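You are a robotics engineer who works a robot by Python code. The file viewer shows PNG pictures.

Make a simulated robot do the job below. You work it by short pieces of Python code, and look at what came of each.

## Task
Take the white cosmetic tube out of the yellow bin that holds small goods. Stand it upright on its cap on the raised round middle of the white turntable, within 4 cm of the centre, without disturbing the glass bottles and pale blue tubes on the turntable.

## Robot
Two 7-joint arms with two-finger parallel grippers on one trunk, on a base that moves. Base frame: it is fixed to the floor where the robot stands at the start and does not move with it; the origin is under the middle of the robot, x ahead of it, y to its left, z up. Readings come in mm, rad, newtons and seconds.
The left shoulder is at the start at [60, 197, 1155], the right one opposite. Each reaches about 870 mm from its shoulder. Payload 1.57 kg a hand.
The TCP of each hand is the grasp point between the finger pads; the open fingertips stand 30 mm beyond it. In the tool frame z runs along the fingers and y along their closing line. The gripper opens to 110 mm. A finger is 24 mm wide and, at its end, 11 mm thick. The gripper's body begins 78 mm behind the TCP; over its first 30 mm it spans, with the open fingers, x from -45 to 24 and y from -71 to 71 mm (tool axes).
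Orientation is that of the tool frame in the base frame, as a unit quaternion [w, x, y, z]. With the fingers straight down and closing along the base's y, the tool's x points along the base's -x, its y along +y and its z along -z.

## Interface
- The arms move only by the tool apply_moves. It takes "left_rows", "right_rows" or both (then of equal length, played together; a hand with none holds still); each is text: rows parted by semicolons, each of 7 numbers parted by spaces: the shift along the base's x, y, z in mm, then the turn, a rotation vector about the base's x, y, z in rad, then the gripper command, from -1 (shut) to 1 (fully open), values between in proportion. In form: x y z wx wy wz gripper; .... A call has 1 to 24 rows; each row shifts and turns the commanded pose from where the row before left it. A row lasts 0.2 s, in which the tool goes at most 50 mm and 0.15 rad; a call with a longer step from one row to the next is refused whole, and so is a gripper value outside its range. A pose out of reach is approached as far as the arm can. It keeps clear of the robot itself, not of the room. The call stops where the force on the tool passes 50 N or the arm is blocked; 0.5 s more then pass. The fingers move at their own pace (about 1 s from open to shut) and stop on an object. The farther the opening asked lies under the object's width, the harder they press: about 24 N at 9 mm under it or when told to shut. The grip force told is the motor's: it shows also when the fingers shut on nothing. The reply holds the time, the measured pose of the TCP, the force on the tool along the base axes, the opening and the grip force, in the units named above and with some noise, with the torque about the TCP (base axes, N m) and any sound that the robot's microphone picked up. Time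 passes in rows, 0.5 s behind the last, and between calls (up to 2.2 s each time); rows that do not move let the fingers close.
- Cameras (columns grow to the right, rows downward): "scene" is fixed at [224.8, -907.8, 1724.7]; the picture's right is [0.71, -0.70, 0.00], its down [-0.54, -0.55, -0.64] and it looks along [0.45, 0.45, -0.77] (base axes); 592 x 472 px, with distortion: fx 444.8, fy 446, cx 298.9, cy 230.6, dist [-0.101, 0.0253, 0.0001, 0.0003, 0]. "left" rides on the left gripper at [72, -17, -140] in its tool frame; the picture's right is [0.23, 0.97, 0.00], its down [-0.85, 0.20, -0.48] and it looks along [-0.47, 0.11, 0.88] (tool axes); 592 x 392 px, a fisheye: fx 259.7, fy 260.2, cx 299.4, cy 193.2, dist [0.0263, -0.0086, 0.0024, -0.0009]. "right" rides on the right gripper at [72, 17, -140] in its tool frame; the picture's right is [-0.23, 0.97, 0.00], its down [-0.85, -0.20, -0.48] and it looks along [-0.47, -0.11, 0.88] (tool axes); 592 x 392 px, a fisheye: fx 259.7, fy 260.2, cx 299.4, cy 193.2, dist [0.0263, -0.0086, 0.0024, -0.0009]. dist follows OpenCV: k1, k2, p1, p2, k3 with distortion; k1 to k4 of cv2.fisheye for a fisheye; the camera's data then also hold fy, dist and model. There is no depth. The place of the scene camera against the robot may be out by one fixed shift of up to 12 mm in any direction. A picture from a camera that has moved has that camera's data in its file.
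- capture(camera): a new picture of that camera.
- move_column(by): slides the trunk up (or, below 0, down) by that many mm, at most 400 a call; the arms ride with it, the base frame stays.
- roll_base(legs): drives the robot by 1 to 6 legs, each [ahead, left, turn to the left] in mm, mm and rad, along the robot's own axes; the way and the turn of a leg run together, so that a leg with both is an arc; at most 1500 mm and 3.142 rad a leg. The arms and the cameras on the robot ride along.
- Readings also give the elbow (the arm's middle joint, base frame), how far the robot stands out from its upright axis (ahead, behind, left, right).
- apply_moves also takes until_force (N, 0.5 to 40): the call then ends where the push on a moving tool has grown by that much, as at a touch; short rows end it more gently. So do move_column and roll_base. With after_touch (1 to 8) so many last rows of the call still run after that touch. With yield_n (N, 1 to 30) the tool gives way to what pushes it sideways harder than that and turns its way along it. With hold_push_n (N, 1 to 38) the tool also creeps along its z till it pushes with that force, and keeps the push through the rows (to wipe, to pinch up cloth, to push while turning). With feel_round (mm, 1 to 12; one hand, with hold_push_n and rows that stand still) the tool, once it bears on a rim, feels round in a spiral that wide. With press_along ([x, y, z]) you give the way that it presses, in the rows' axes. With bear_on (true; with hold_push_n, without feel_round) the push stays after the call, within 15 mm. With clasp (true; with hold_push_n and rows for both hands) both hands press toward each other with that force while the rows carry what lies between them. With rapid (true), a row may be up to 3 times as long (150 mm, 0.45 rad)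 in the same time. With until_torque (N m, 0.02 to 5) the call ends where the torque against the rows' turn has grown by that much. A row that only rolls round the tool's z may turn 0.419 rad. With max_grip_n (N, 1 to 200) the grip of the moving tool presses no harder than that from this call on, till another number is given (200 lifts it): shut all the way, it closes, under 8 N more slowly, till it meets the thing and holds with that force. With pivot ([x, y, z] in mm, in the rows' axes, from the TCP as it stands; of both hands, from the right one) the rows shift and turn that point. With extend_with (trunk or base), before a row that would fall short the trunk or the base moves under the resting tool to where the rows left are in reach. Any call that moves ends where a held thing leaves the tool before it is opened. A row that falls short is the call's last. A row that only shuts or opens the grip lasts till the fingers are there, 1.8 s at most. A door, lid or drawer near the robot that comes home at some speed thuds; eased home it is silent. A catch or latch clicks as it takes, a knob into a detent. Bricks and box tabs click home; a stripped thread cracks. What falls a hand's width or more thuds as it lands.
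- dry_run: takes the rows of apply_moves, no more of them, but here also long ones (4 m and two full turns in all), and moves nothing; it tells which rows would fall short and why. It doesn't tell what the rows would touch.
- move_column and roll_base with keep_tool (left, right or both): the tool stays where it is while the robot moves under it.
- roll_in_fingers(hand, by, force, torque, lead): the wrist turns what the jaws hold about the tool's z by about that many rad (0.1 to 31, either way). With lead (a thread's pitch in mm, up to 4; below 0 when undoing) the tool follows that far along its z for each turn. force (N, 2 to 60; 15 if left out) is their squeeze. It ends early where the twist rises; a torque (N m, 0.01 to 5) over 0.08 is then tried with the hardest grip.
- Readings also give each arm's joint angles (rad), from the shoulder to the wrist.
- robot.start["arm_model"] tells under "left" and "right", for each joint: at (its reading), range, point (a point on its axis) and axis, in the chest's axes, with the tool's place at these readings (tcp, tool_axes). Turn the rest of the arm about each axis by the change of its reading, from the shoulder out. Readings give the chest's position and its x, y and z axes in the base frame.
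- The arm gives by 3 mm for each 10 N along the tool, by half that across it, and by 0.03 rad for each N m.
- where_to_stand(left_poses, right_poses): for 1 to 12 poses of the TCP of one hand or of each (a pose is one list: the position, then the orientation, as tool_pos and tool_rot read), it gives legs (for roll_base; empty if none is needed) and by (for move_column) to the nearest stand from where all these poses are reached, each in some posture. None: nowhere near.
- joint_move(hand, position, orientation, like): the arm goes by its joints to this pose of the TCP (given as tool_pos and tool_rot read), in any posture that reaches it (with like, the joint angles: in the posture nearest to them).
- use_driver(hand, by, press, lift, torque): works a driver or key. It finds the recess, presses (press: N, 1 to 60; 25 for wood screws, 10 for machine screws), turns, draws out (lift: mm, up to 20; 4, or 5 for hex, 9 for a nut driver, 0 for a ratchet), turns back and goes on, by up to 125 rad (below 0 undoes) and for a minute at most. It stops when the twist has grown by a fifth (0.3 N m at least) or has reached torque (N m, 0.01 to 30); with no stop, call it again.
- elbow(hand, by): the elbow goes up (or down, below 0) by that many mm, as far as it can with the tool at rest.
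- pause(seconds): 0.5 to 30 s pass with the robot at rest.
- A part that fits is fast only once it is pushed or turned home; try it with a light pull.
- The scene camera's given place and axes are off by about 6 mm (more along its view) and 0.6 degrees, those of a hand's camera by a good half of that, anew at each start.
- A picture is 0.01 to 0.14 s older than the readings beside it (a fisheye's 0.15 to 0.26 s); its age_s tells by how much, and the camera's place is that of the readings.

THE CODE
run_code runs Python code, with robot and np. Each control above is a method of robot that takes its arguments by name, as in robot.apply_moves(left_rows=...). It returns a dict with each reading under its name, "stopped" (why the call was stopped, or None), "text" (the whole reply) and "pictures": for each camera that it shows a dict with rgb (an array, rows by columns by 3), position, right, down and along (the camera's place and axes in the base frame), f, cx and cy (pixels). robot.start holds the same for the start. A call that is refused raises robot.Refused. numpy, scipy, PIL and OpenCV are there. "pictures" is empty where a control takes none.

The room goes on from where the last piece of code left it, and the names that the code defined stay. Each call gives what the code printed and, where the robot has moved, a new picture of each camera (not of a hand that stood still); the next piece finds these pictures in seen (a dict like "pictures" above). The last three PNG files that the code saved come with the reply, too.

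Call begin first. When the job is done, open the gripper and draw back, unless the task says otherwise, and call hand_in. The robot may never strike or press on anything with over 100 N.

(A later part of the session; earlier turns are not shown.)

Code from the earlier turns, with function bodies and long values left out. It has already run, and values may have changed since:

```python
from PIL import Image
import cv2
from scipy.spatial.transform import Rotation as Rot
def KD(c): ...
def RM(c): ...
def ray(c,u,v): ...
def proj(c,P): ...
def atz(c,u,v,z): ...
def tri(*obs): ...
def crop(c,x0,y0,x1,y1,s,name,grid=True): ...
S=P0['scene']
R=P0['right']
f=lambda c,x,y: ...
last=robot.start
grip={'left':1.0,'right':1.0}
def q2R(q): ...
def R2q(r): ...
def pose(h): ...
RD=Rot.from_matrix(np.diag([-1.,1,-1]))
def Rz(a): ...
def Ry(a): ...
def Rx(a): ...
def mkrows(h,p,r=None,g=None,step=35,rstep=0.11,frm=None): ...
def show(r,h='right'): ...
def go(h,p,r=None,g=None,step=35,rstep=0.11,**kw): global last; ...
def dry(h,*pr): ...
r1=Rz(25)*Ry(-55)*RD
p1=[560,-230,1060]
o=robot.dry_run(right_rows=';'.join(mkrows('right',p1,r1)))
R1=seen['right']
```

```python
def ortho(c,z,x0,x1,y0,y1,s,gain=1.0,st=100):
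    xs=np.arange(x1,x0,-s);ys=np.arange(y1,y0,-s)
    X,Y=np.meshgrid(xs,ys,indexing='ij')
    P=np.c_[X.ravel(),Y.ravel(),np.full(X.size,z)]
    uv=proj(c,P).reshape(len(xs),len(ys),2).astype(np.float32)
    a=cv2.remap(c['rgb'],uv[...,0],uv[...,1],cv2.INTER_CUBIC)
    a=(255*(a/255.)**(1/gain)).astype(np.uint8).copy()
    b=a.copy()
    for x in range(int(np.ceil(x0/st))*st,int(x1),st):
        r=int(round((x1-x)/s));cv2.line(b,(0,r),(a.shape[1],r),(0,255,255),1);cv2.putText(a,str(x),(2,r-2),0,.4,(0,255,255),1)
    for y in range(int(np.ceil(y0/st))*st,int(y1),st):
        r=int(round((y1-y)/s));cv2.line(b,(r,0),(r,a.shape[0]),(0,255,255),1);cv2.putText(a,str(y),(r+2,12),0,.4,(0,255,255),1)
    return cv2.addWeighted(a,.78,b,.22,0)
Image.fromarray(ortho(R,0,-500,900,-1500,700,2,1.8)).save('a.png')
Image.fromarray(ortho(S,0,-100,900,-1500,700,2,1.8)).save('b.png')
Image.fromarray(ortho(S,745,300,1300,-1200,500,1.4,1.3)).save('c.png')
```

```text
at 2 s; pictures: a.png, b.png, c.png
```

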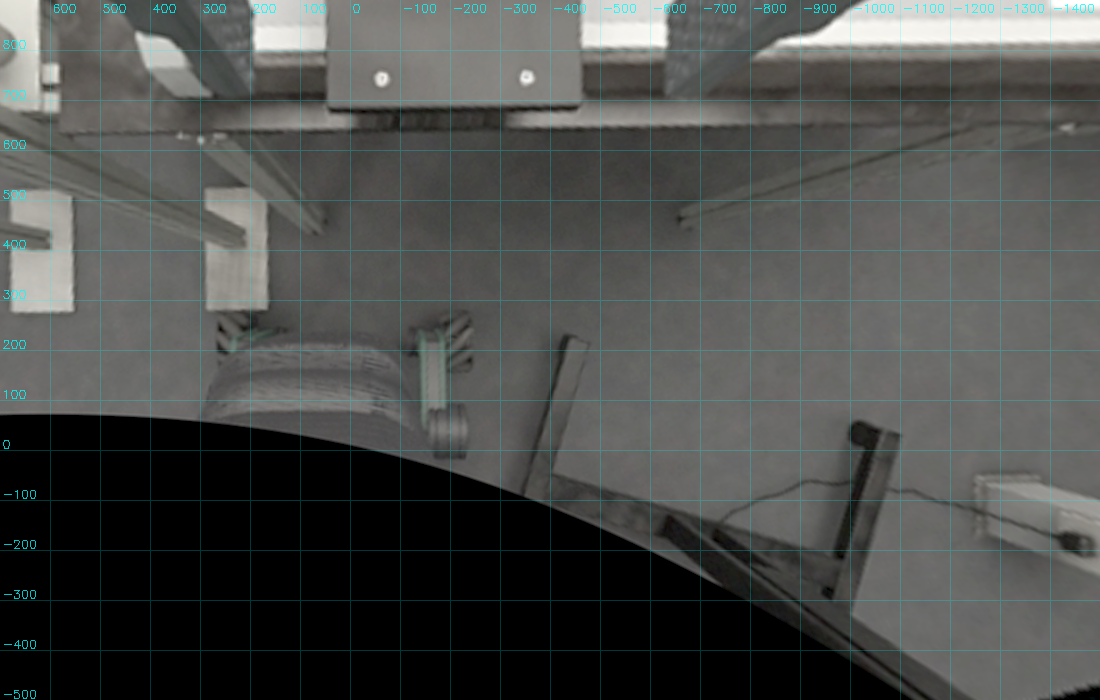

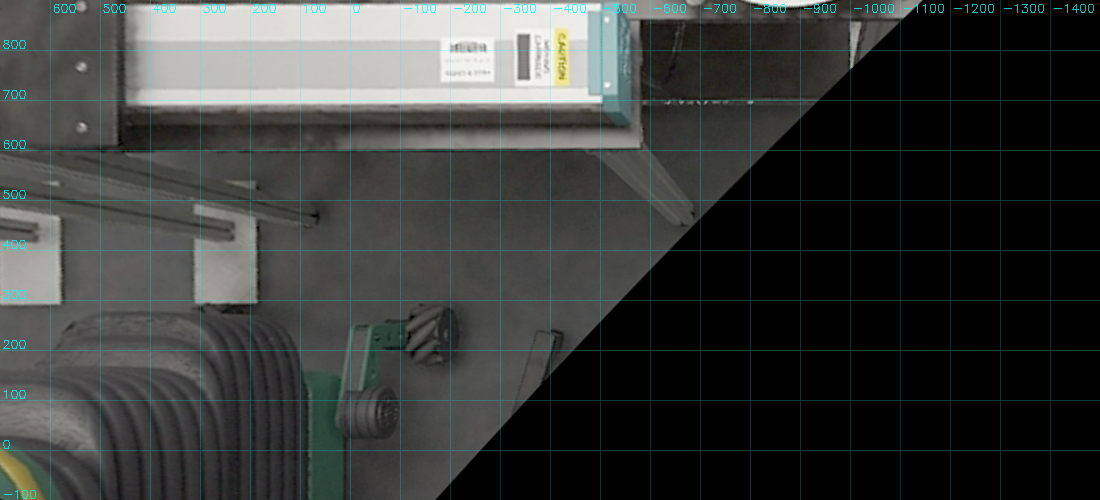

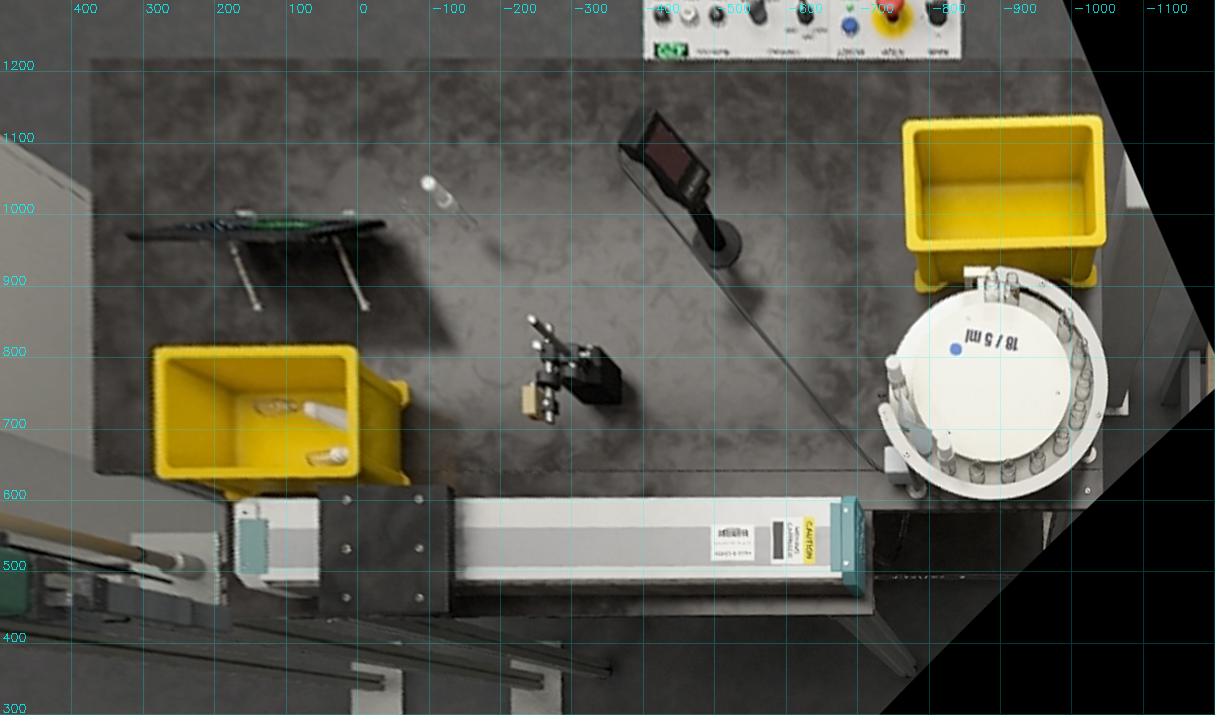

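```python
AM=robot.start['arm_model']
def fk(h,q,chest=None,hd=None):
    m=AM[h]; Rm=np.eye(3); t=np.zeros(3); pts=[]
    for i in range(7):
        p=np.array(m['point'][i]);a=np.array(m['axis'][i]);a=a/np.linalg.norm(a)
        pts.append(Rm@p+t)
        Ri=Rot.from_rotvec(a*(q[i]-m['at'][i])).as_matrix()
        t=t+Rm@(p-Ri@p); Rm=Rm@Ri
    pts.append(Rm@np.array(m['tcp'])+t)
    C=np.array(last['chest axes']).T if hd is None else Rz(hd).as_matrix()
    c=np.array(last['chest position'] if chest is None else chest)
    return np.array(pts)@C.T+c, Rot.from_matrix(C@Rm@np.array(m['tool_axes']).T)
from scipy.optimize import least_squares
def ik(h,p,r,q0,chest=None,hd=None,w=2.):
    rg=np.array(AM[h]['range'])
    def e(q):
        P,Rr=fk(h,q,chest,hd)
        return np.r_[P[-1]-p,300*(Rr*r.inv()).as_rotvec(),w*(q-q0)]
    s=least_squares(e,np.clip(q0,rg[:,0]+.03,rg[:,1]-.03),bounds=(rg[:,0]+.02,rg[:,1]-.02))
    return s.x,np.linalg.norm(s.fun[:6])
q=np.array(last['right_joint angles']);P,Rr=fk('right',q);print(P.round(),R2q(Rr))
print(np.linalg.norm(P[3]-P[1]),np.linalg.norm(P[5]-P[3]),np.linalg.norm(P[7]-P[5]))
def RP(psi,th): return Rz(psi+180)*Ry(90-th)*RD
for q0 in ([0.7,.3,0,2.1,0,-.5,2.9],[0.7,.3,0,2.1,2.8,.5,0],[0.7,.3,0,2.1,-2.8,.5,0],[0.7,.3,0,2.1,0,-.5,-2.9],[0.7,.3,-1,2.1,1.5,.5,0],[0.7,.3,1,2.1,1.5,.5,0]):
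    s,e=ik('right',np.array([500,-560,1080]),RP(-50,25),np.array(q0));print(s.round(2),round(e,1),fk('right',s)[0][3].round())
```

```text
[[  61. -199. 1054.]
 [  61. -199. 1154.]
 [  90. -208. 1242.]
 [ 190. -239. 1436.]
 [ 269. -271. 1373.]
 [ 377. -317. 1199.]
 [ 429. -293. 1159.]
 [ 557. -233. 1060.]] [0.4510842260235174, -0.19249429225812387, 0.8657143822360767, 0.10003787717868047]
312.6420625077591 311.4452715226594 243.0006391927816
[ 0.55  0.41 -0.03  2.16  0.48 -0.6   2.87] 0.0 [ 195. -282. 1424.]
[-0.39  0.83 -1.2   2.16  2.84  0.52  1.04] 0.1 [ 294. -139. 1353.]
[ 0.53  0.41 -0.05  2.16 -2.66  0.6  -0.26] 0.0 [ 196. -281. 1424.]
[ 0.02  0.49 -0.63  2.16  0.25 -0.51 -2.98] 0.1 [ 233. -225. 1414.]
[-0.39  0.83 -1.2   2.16  2.84  0.53  1.04] 0.1 [ 294. -139. 1353.]
[-0.39  0.83 -1.2   2.16  2.84  0.52  1.04] 0.2 [ 294. -139. 1353.]
at 2 s; pictures: none, as the robot has not moved
```

```python
r2=Rz(-50)*Ry(-30)*RD
p2=[540,-600,1020]
o=robot.dry_run(right_rows=';'.join(mkrows('right',p2,r2)));print(o['text'])
if 'short' not in o['text']:
    go('right',p2,r2)
    R2=robot.capture(camera='right')['pictures']['right']
    crop(R2,0,0,592,300,3,'a.png')
```

```text
every row is in reach
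t 6.3 stopped None | pos [536.6, -597.2, 1026.5] rot [0.237, 0.407, 0.875, -0.11] F [-0.5, -0.7, 0.0] open 109.8 gf 0.0 
  elbow [300.5, -250.8, 1341.0] j [0.119, 0.845, -0.855, 1.47, 0.869, 0.628, -0.353]
at 6 s; pictures: scene, right, a.png
```

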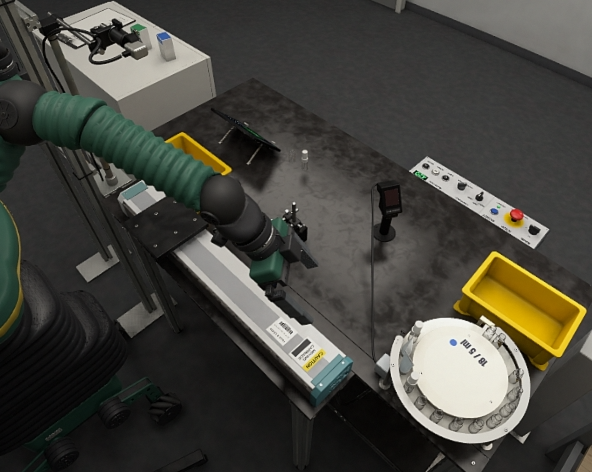

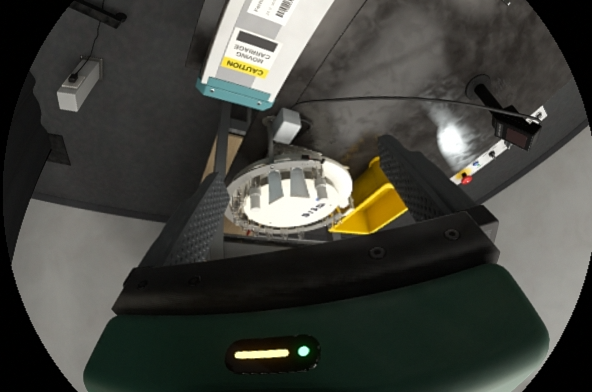

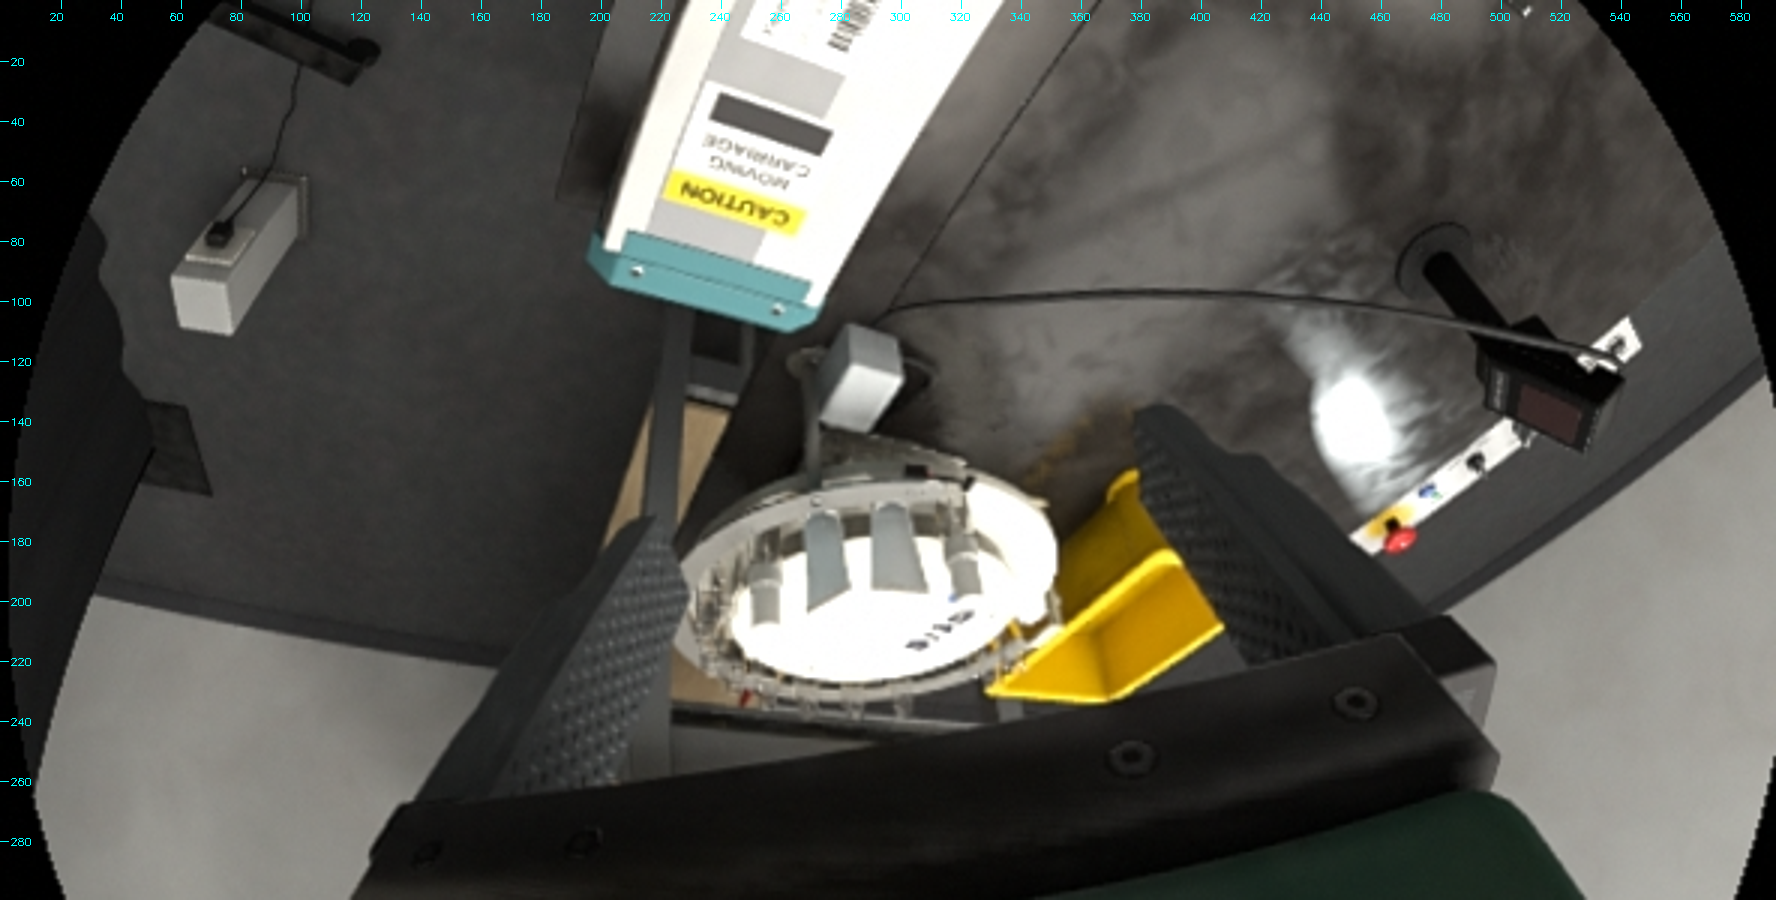

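```python
S2=seen['scene']
crop(R2,215,135,375,250,9,'a.png')
crop(S2,370,305,540,452,8,'b.png')
print(R2['position'],seen['right']['position'])
```

```text
[ 466.8 -485.6 1110.1] [ 466.8 -485.6 1110.1]
at 6 s; pictures: a.png, b.png
```

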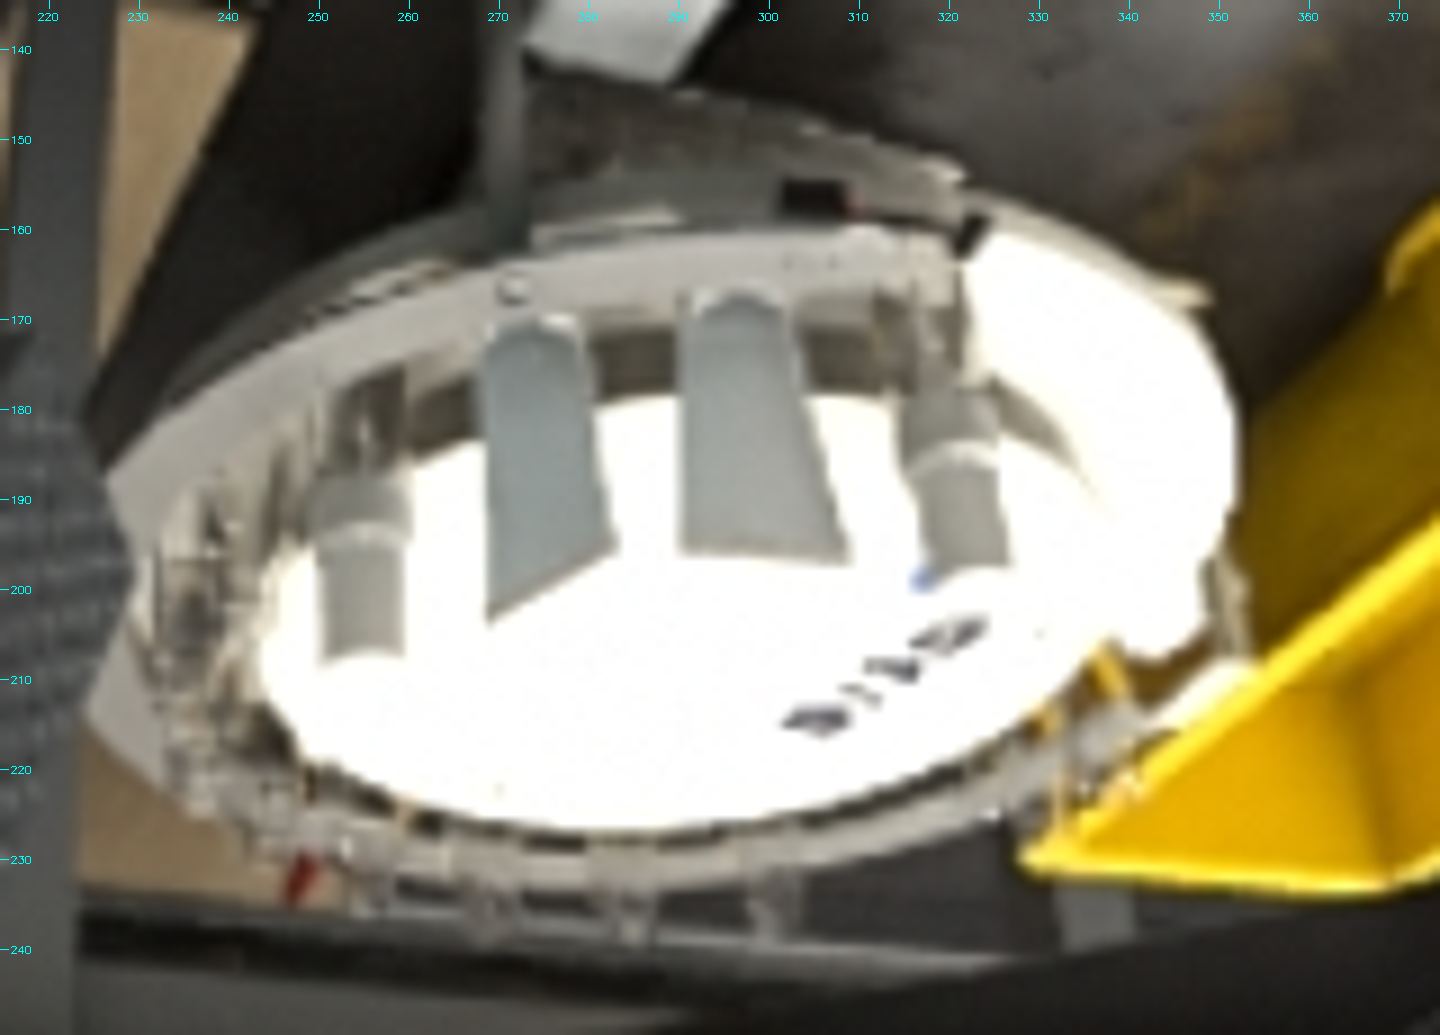

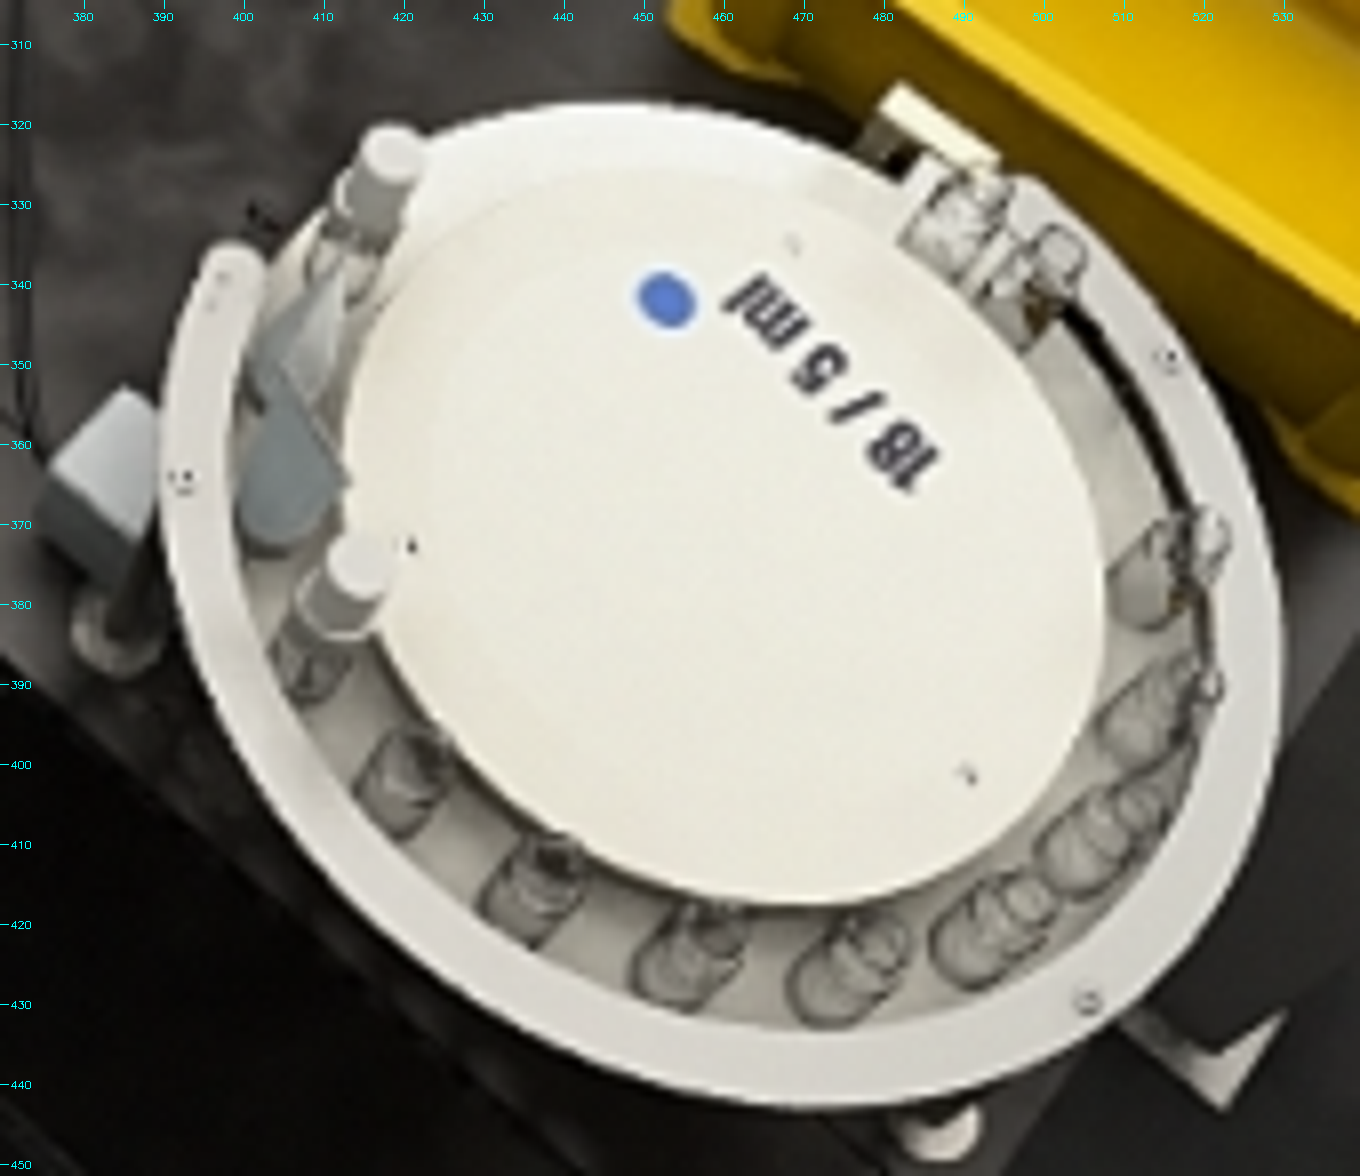

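```python
print('dot',tri((S2,452.8,341.9),(R2,317.8,198.7)))
print('5',tri((S2,471.5,350.5),(R2,314,208.7)))
print('18',tri((S2,482.5,361.3),(R2,305.5,214.4)))
print('hole',tri((S2,490.7,401.3),(R2,270,222.3)))
print('ringscrew',tri((S2,392.3,364.3),(R2,271.5,166.5)))
print('spray1 top',tri((S2,418.5,324),(R2,322.5,199.5)))
print('spray2 top',tri((S2,414.5,375),(R2,255,209)))
print('tube a',tri((S2,413,364.5),(R2,269,204)),tri((S2,404,350),(R2,283.5,195.5)))
print('tube b',tri((S2,411.5,338),(R2,309,197)),tri((S2,411,353),(R2,290.5,196)))
print('teal screws',tri(f(S2,1028,1087),f(R2,778,309)),tri(f(S2,962,1155),f(R2,637,271)))
print('sensor top',tri(f(S2,1135,550),f(R2,1620,368)),'base',tri(f(S2,1152,700),f(R2,1437,265)))
edge=[(412.5,360),(417,384),(428,400),(445,412),(468,417.5),(487,414),(501,402),(507.5,380),(504,360),(494,344),(480,333),(452,326),(430,331),(418,343)]
def circ(P):
    P=np.array(P)[:,:2];A=np.c_[2*P,np.ones(len(P))];s=np.linalg.lstsq(A,(P**2).sum(1),rcond=None)[0]
    r=np.sqrt(s[2]+s[0]**2+s[1]**2);return s[:2].round(1),round(r,1),np.std(np.linalg.norm(P-s[:2],axis=1)).round(1)
e2=[(243.5,207),(250,218),(265,224),(283,226.5),(300,225),(320,218.5),(335,207),(337,193),(330,185),(308,178.5),(286,179),(264,184.5)]
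for z in (850,860,870,880,890): print(z,circ([atz(S2,*p,z) for p in edge]),circ([atz(R2,*p,z) for p in e2]))
```

```text
dot (array([ 745.2, -845.9,  850.4]), [3.2, 3.2])
5 (array([ 759.1, -885.5,  849.2]), [1.8, 1.8])
18 (array([ 755.3, -915.8,  848.1]), [1.8, 1.8])
hole (array([ 693.6, -973.2,  848.3]), [1.6, 1.6])
ringscrew (array([ 615.3, -783.4,  849.2]), [2.1, 2.1])
spray1 top (array([ 699.4, -775.3,  900.9]), [2.1, 2.1])
spray2 top (array([ 604.7, -835. ,  902.1]), [2.1, 2.1])
tube a (array([ 622.8, -819.5,  897.6]), [1.4, 1.4]) (array([ 634.3, -788.3,  897.7]), [1.5, 1.5])
tube b (array([ 672.6, -781.4,  895. ]), [3.0, 3.0]) (array([ 649.4, -799.7,  886.7]), [2.8, 2.8])
teal screws (array([ 559.7, -698. ,  811.8]), [2.1, 2.1]) (array([ 490.4, -699.1,  812. ]), [1.6, 1.6])
sensor top (array([ 981.1, -443.6,  879.9]), [1.2, 1.2]) base (array([ 964.6, -502.6,  735. ]), [0.8, 0.8])
850 (array([ 709. , -890.2]), np.float64(99.7), np.float64(1.1)) (array([ 702.9, -886.8]), np.float64(97.6), np.float64(0.7))
860 (array([ 703.5, -890.4]), np.float64(98.5), np.float64(1.1)) (array([ 693.8, -871.4]), np.float64(93.8), np.float64(0.7))
870 (array([ 698. , -890.6]), np.float64(97.4), np.float64(1.1)) (array([ 684.8, -856. ]), np.float64(90.1), np.float64(0.7))
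880 (array([ 692.4, -890.8]), np.float64(96.2), np.float64(1.1)) (array([ 675.7, -840.6]), np.float64(86.3), np.float64(0.7))
890 (array([ 686.9, -891. ]), np.float64(95.1), np.float64(1.1)) (array([ 666.6, -825.1]), np.float64(82.6), np.float64(0.6))
at 6 s; pictures: none, as the robot has not moved
```

```python
def RPd(psi,th): return Rz(psi)*Ry(-(90-th))*RD   # camera below
for th in (20,30,45,70):
  for nm,F in (('down',RPd),('up',RP)):
    r=F(-48,th); p=np.array([700,-880,897])-20*r.apply([0,0,1])
    o=robot.where_to_stand(right_poses=[[*map(float,p),*R2q(r)]])
    print(th,nm,o['text'])
```

```text
20 down legs: [[75.0, -225.0, 0.0]]
by: -300.0
20 up legs: [[75.0, -225.0, 0.0]]
by: -300.0
30 down legs: [[225.0, -375.0, 0.0]]
by: -300.0
30 up legs: [[225.0, -375.0, 0.0]]
by: -300.0
45 down legs: [[225.0, -375.0, 0.0]]
by: -300.0
45 up legs: [[225.0, -375.0, 0.0]]
by: -300.0
70 down legs: [[375.0, -375.0, 0.0]]
by: 300.0
70 up legs: [[375.0, -375.0, 0.0]]
by: 300.0
at 6 s; pictures: scene
```

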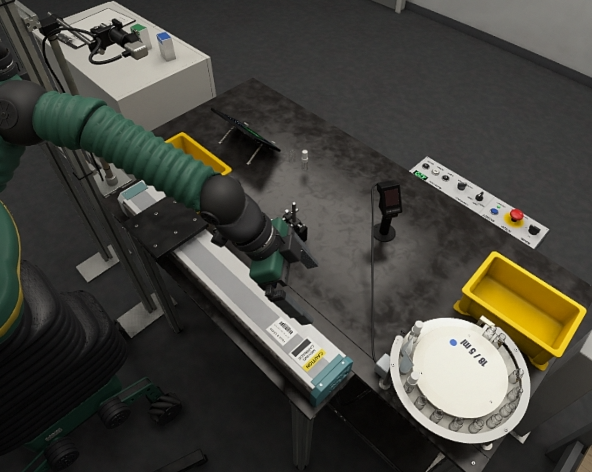

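```python
r3=Rz(-135)*Ry(0)*RD
p3=[400,-480,1050]
o=robot.dry_run(right_rows=';'.join(mkrows('right',p3,r3)));print(o['text'])
if 'short' not in o['text']:
    go('right',p3,r3)
    R3=robot.capture(camera='right')['pictures']['right']
    g=dict(R3);g['rgb']=(255*(R3['rgb']/255.)**(1/1.6)).astype(np.uint8)
    crop(g,0,0,592,320,3,'a.png')
    Image.fromarray(ortho(R3,0,-700,700,-1500,500,2,1.8)).save('b.png')
```

```text
every row is in reach
t 9.8 stopped None | pos [403.8, -479.7, 1049.1] rot [-0.001, 0.924, 0.382, 0.001] F [0.6, -0.6, -0.2] open 109.8 gf 0.1 
  elbow [297.4, -195.9, 1358.1] j [-0.159, 0.826, -1.29, 1.684, 0.827, 1.288, 1.052]
at 10 s; pictures: scene, right, a.png, b.png
```

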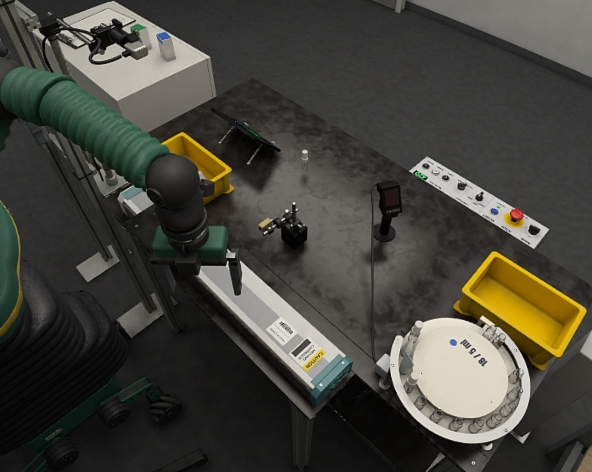

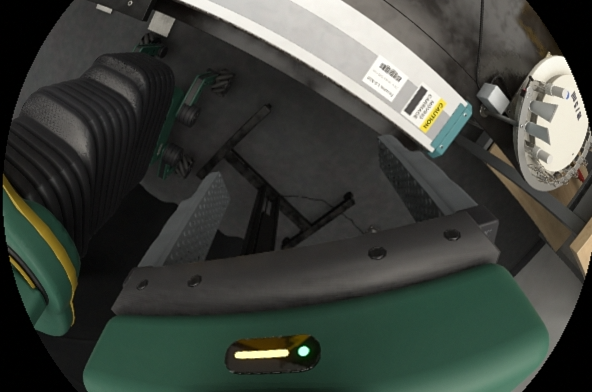

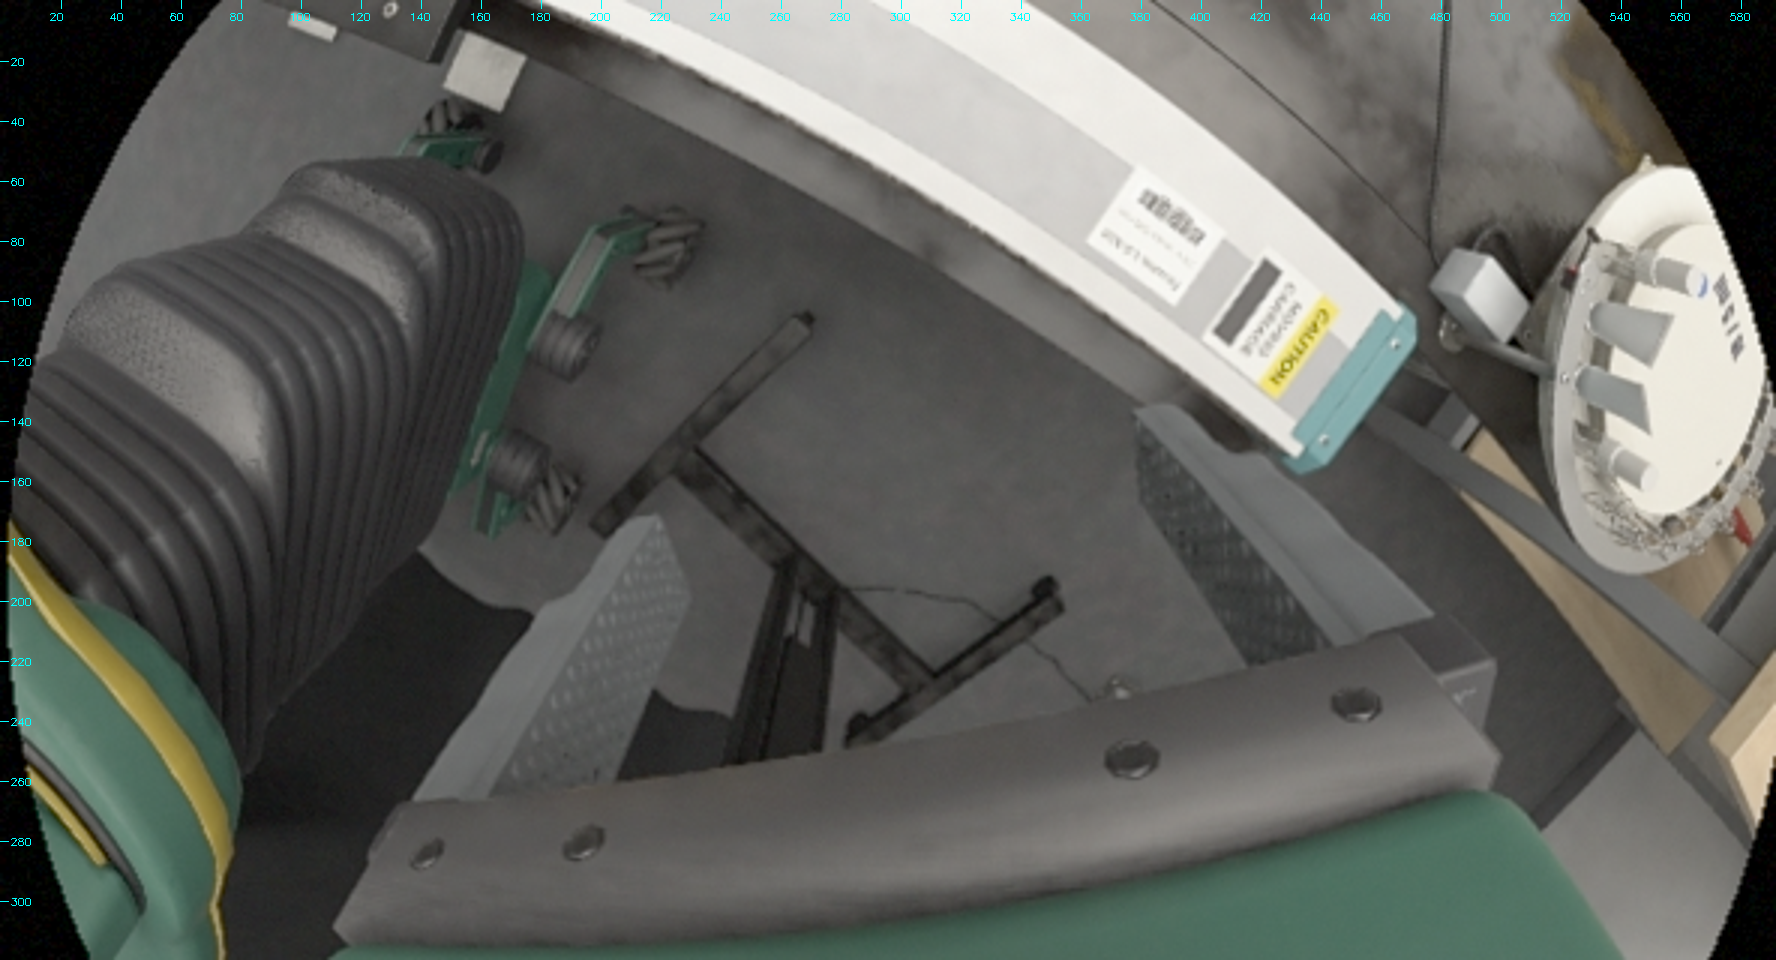

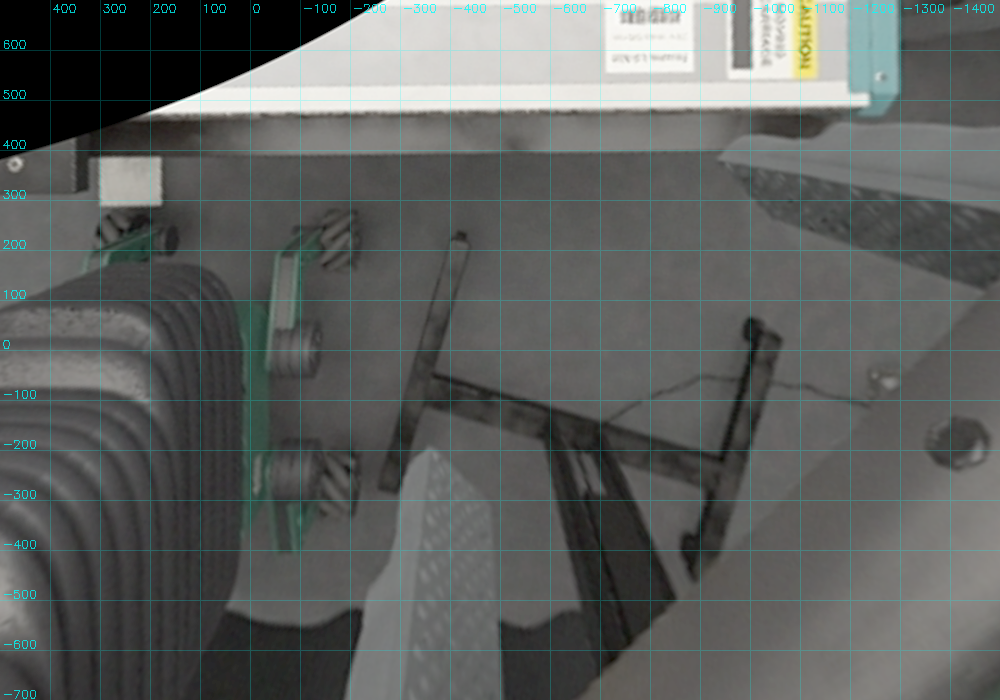

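```python
dry('left',([270,180,1090],RD),([230,330,1090],RD),([110,440,1090],RD))
go('left',[270,180,1090],RD);go('left',[230,330,1090],RD);go('left',[110,440,1090],RD)
print(last['stands out'])
L4=robot.capture(camera='left')['pictures']['left']
Image.fromarray(ortho(L4,0,-400,700,-300,900,1.2,1.5)).save('b.png')
for j4 in (0.035,.15,.25,.35,.5):
    P,_=fk('right',[0,1.5,0,j4,0,0,0]);print(j4,np.linalg.norm(P[5]-P[1]))
```

```text
left hand would fall short: row 1, 2, 3, 4, 5 (row 1: joint 2 at its end (1 is at the shoulder); short by 12.0 mm and 0.0 rad; another posture of the arm reaches the last pose; with extend_with the robot looks for a place from which the rows are in reach)
t 10.9 stopped None | pos [281.4, 175.6, 1087.9] rot [-0.001, 0.0, 1.0, -0.002] F [0.5, -0.6, -0.8] open 109.9 gf 0.0 
  elbow [-1.9, 211.9, 1461.6] j [-0.204, -0.314, -0.089, 2.429, -0.031, 1.023, 0.134]
t 12.1 stopped None | pos [280.5, 181.6, 1085.6] rot [-0.003, 0.0, 1.0, 0.003] F [0.1, 0.2, -0.9] open 109.9 gf 0.1 
  elbow [-3.7, 209.7, 1462.7] j [-0.147, -0.314, -0.061, 2.431, -0.026, 1.031, 0.103]
t 12.4 stopped None | pos [280.2, 181.2, 1085.8] rot [-0.003, 0.0, 1.0, 0.003] F [-0.4, 0.5, -0.1] open 109.9 gf 0.0 
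  elbow [-1.4, 209.3, 1462.0] j [-0.148, -0.314, -0.061, 2.431, -0.026, 1.031, 0.103]
[490.0, 290.0, 273.0, 540.0]
0.035 621.1784958988537
0.15 623.6128560237364
0.25 624.0543117234982
0.35 622.9359630875434
0.5 618.3409862572478
at 12 s; pictures: scene, left, b.png
```

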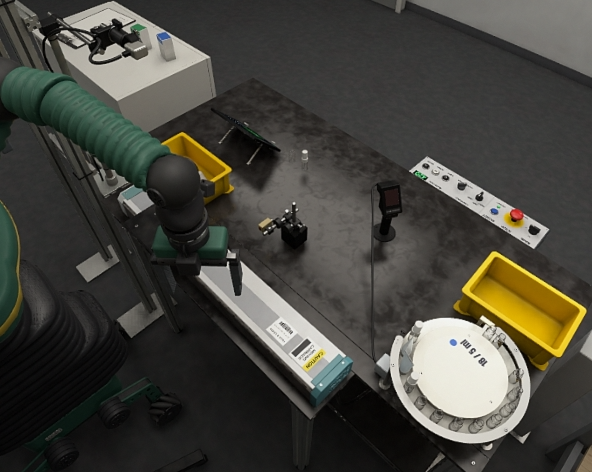

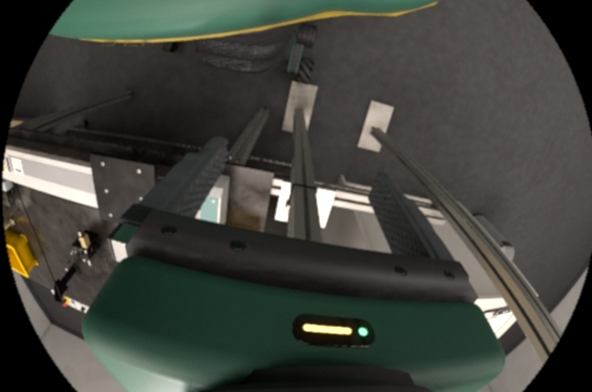

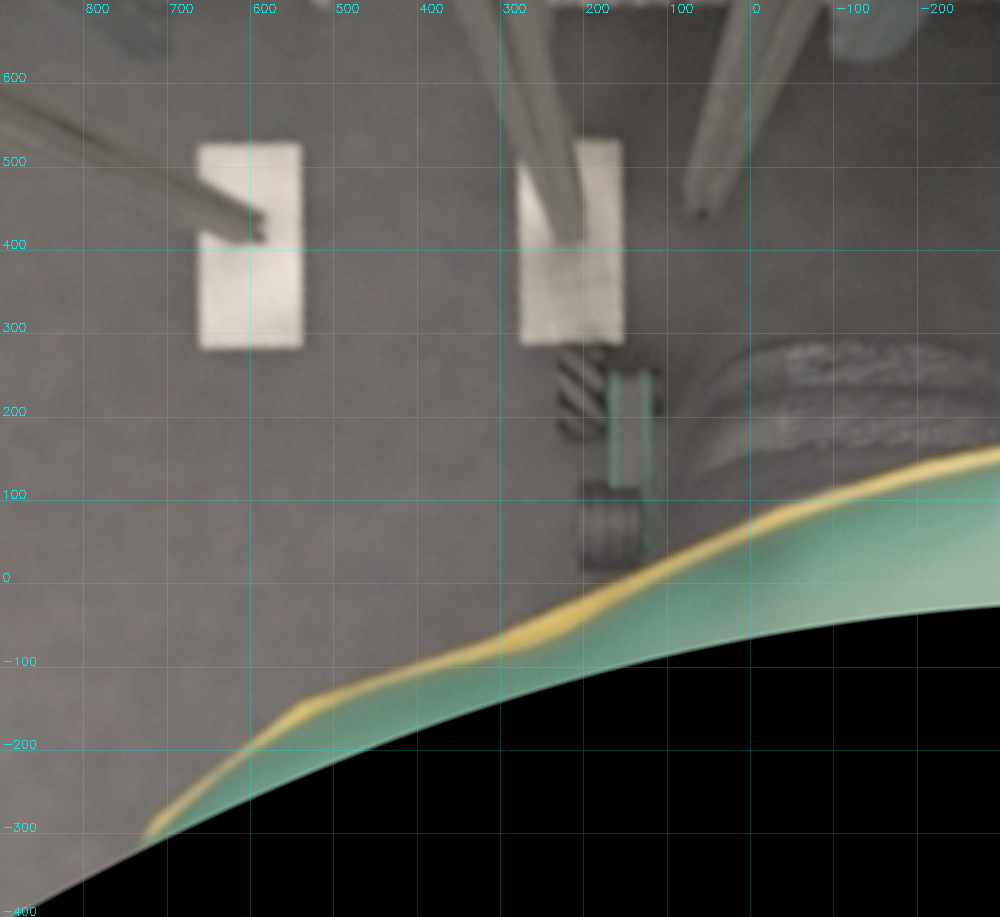

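```python
def path(h,prs,g=None,step=35,rstep=.11,check=True,**kw):
    global last
    rows=[];frm=pose(h)
    for p,r in prs:
        p=frm[0] if p is None else np.array(p,float); r=frm[1] if r is None else r
        rows+=mkrows(h,p,r,g,step,rstep,frm=frm); frm=(p,r)
    for i in range(0,len(rows),24):
        t=';'.join(rows[i:i+24])
        if check:
            o=robot.dry_run(**{h+'_rows':t})
            if 'every row is in reach' not in o['text']: print('NOT RUN from row',i,':',o['text']); return False
        last=robot.apply_moves(**{h+'_rows':t},**kw)
        if g is not None: grip[h]=g
        if last['stopped']: print(last['text']); return False
    show(last,h); return True
prs=[([60+248*np.cos(np.radians(a)),197+248*np.sin(np.radians(a)),1085],Rz(a)*RD) for a in (0,15,30,45,60,75)]
path('left',prs)
L5=robot.capture(camera='left')['pictures']['left']
```

```text
t 16.3 stopped None | pos [124.9, 437.1, 1084.9] rot [-0.001, -0.609, 0.793, -0.002] F [0.0, -0.4, -0.5] open 109.9 gf 0.1 
  elbow [-4.8, 187.1, 1461.1] j [0.52, -0.283, -0.691, 2.349, -0.206, 1.025, 0.225]
at 16 s; pictures: scene, left
```

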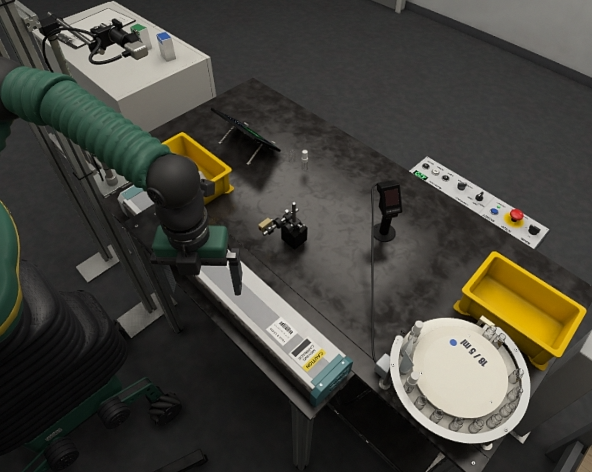

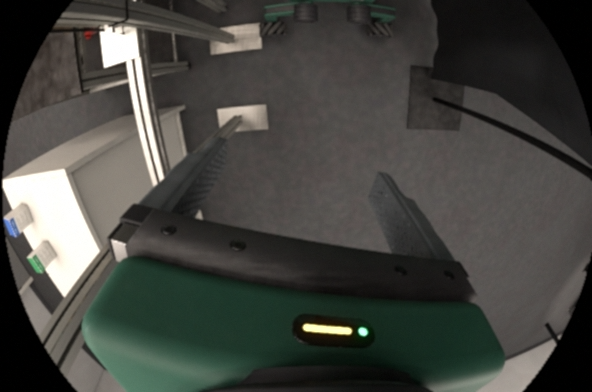

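```python
Image.fromarray(ortho(L5,0,-900,900,-100,1700,1.6,1.6)).save('a.png')
for c,box,n in ((R3,(140,20,290,190),'b.png'),(R,(190,0,400,130),'c.png')):
    g=dict(c);g['rgb']=(255*(c['rgb']/255.)**(1/1.9)).astype(np.uint8)
    crop(g,*box,7,n)
```

```text
at 16 s; pictures: a.png, b.png, c.png
```

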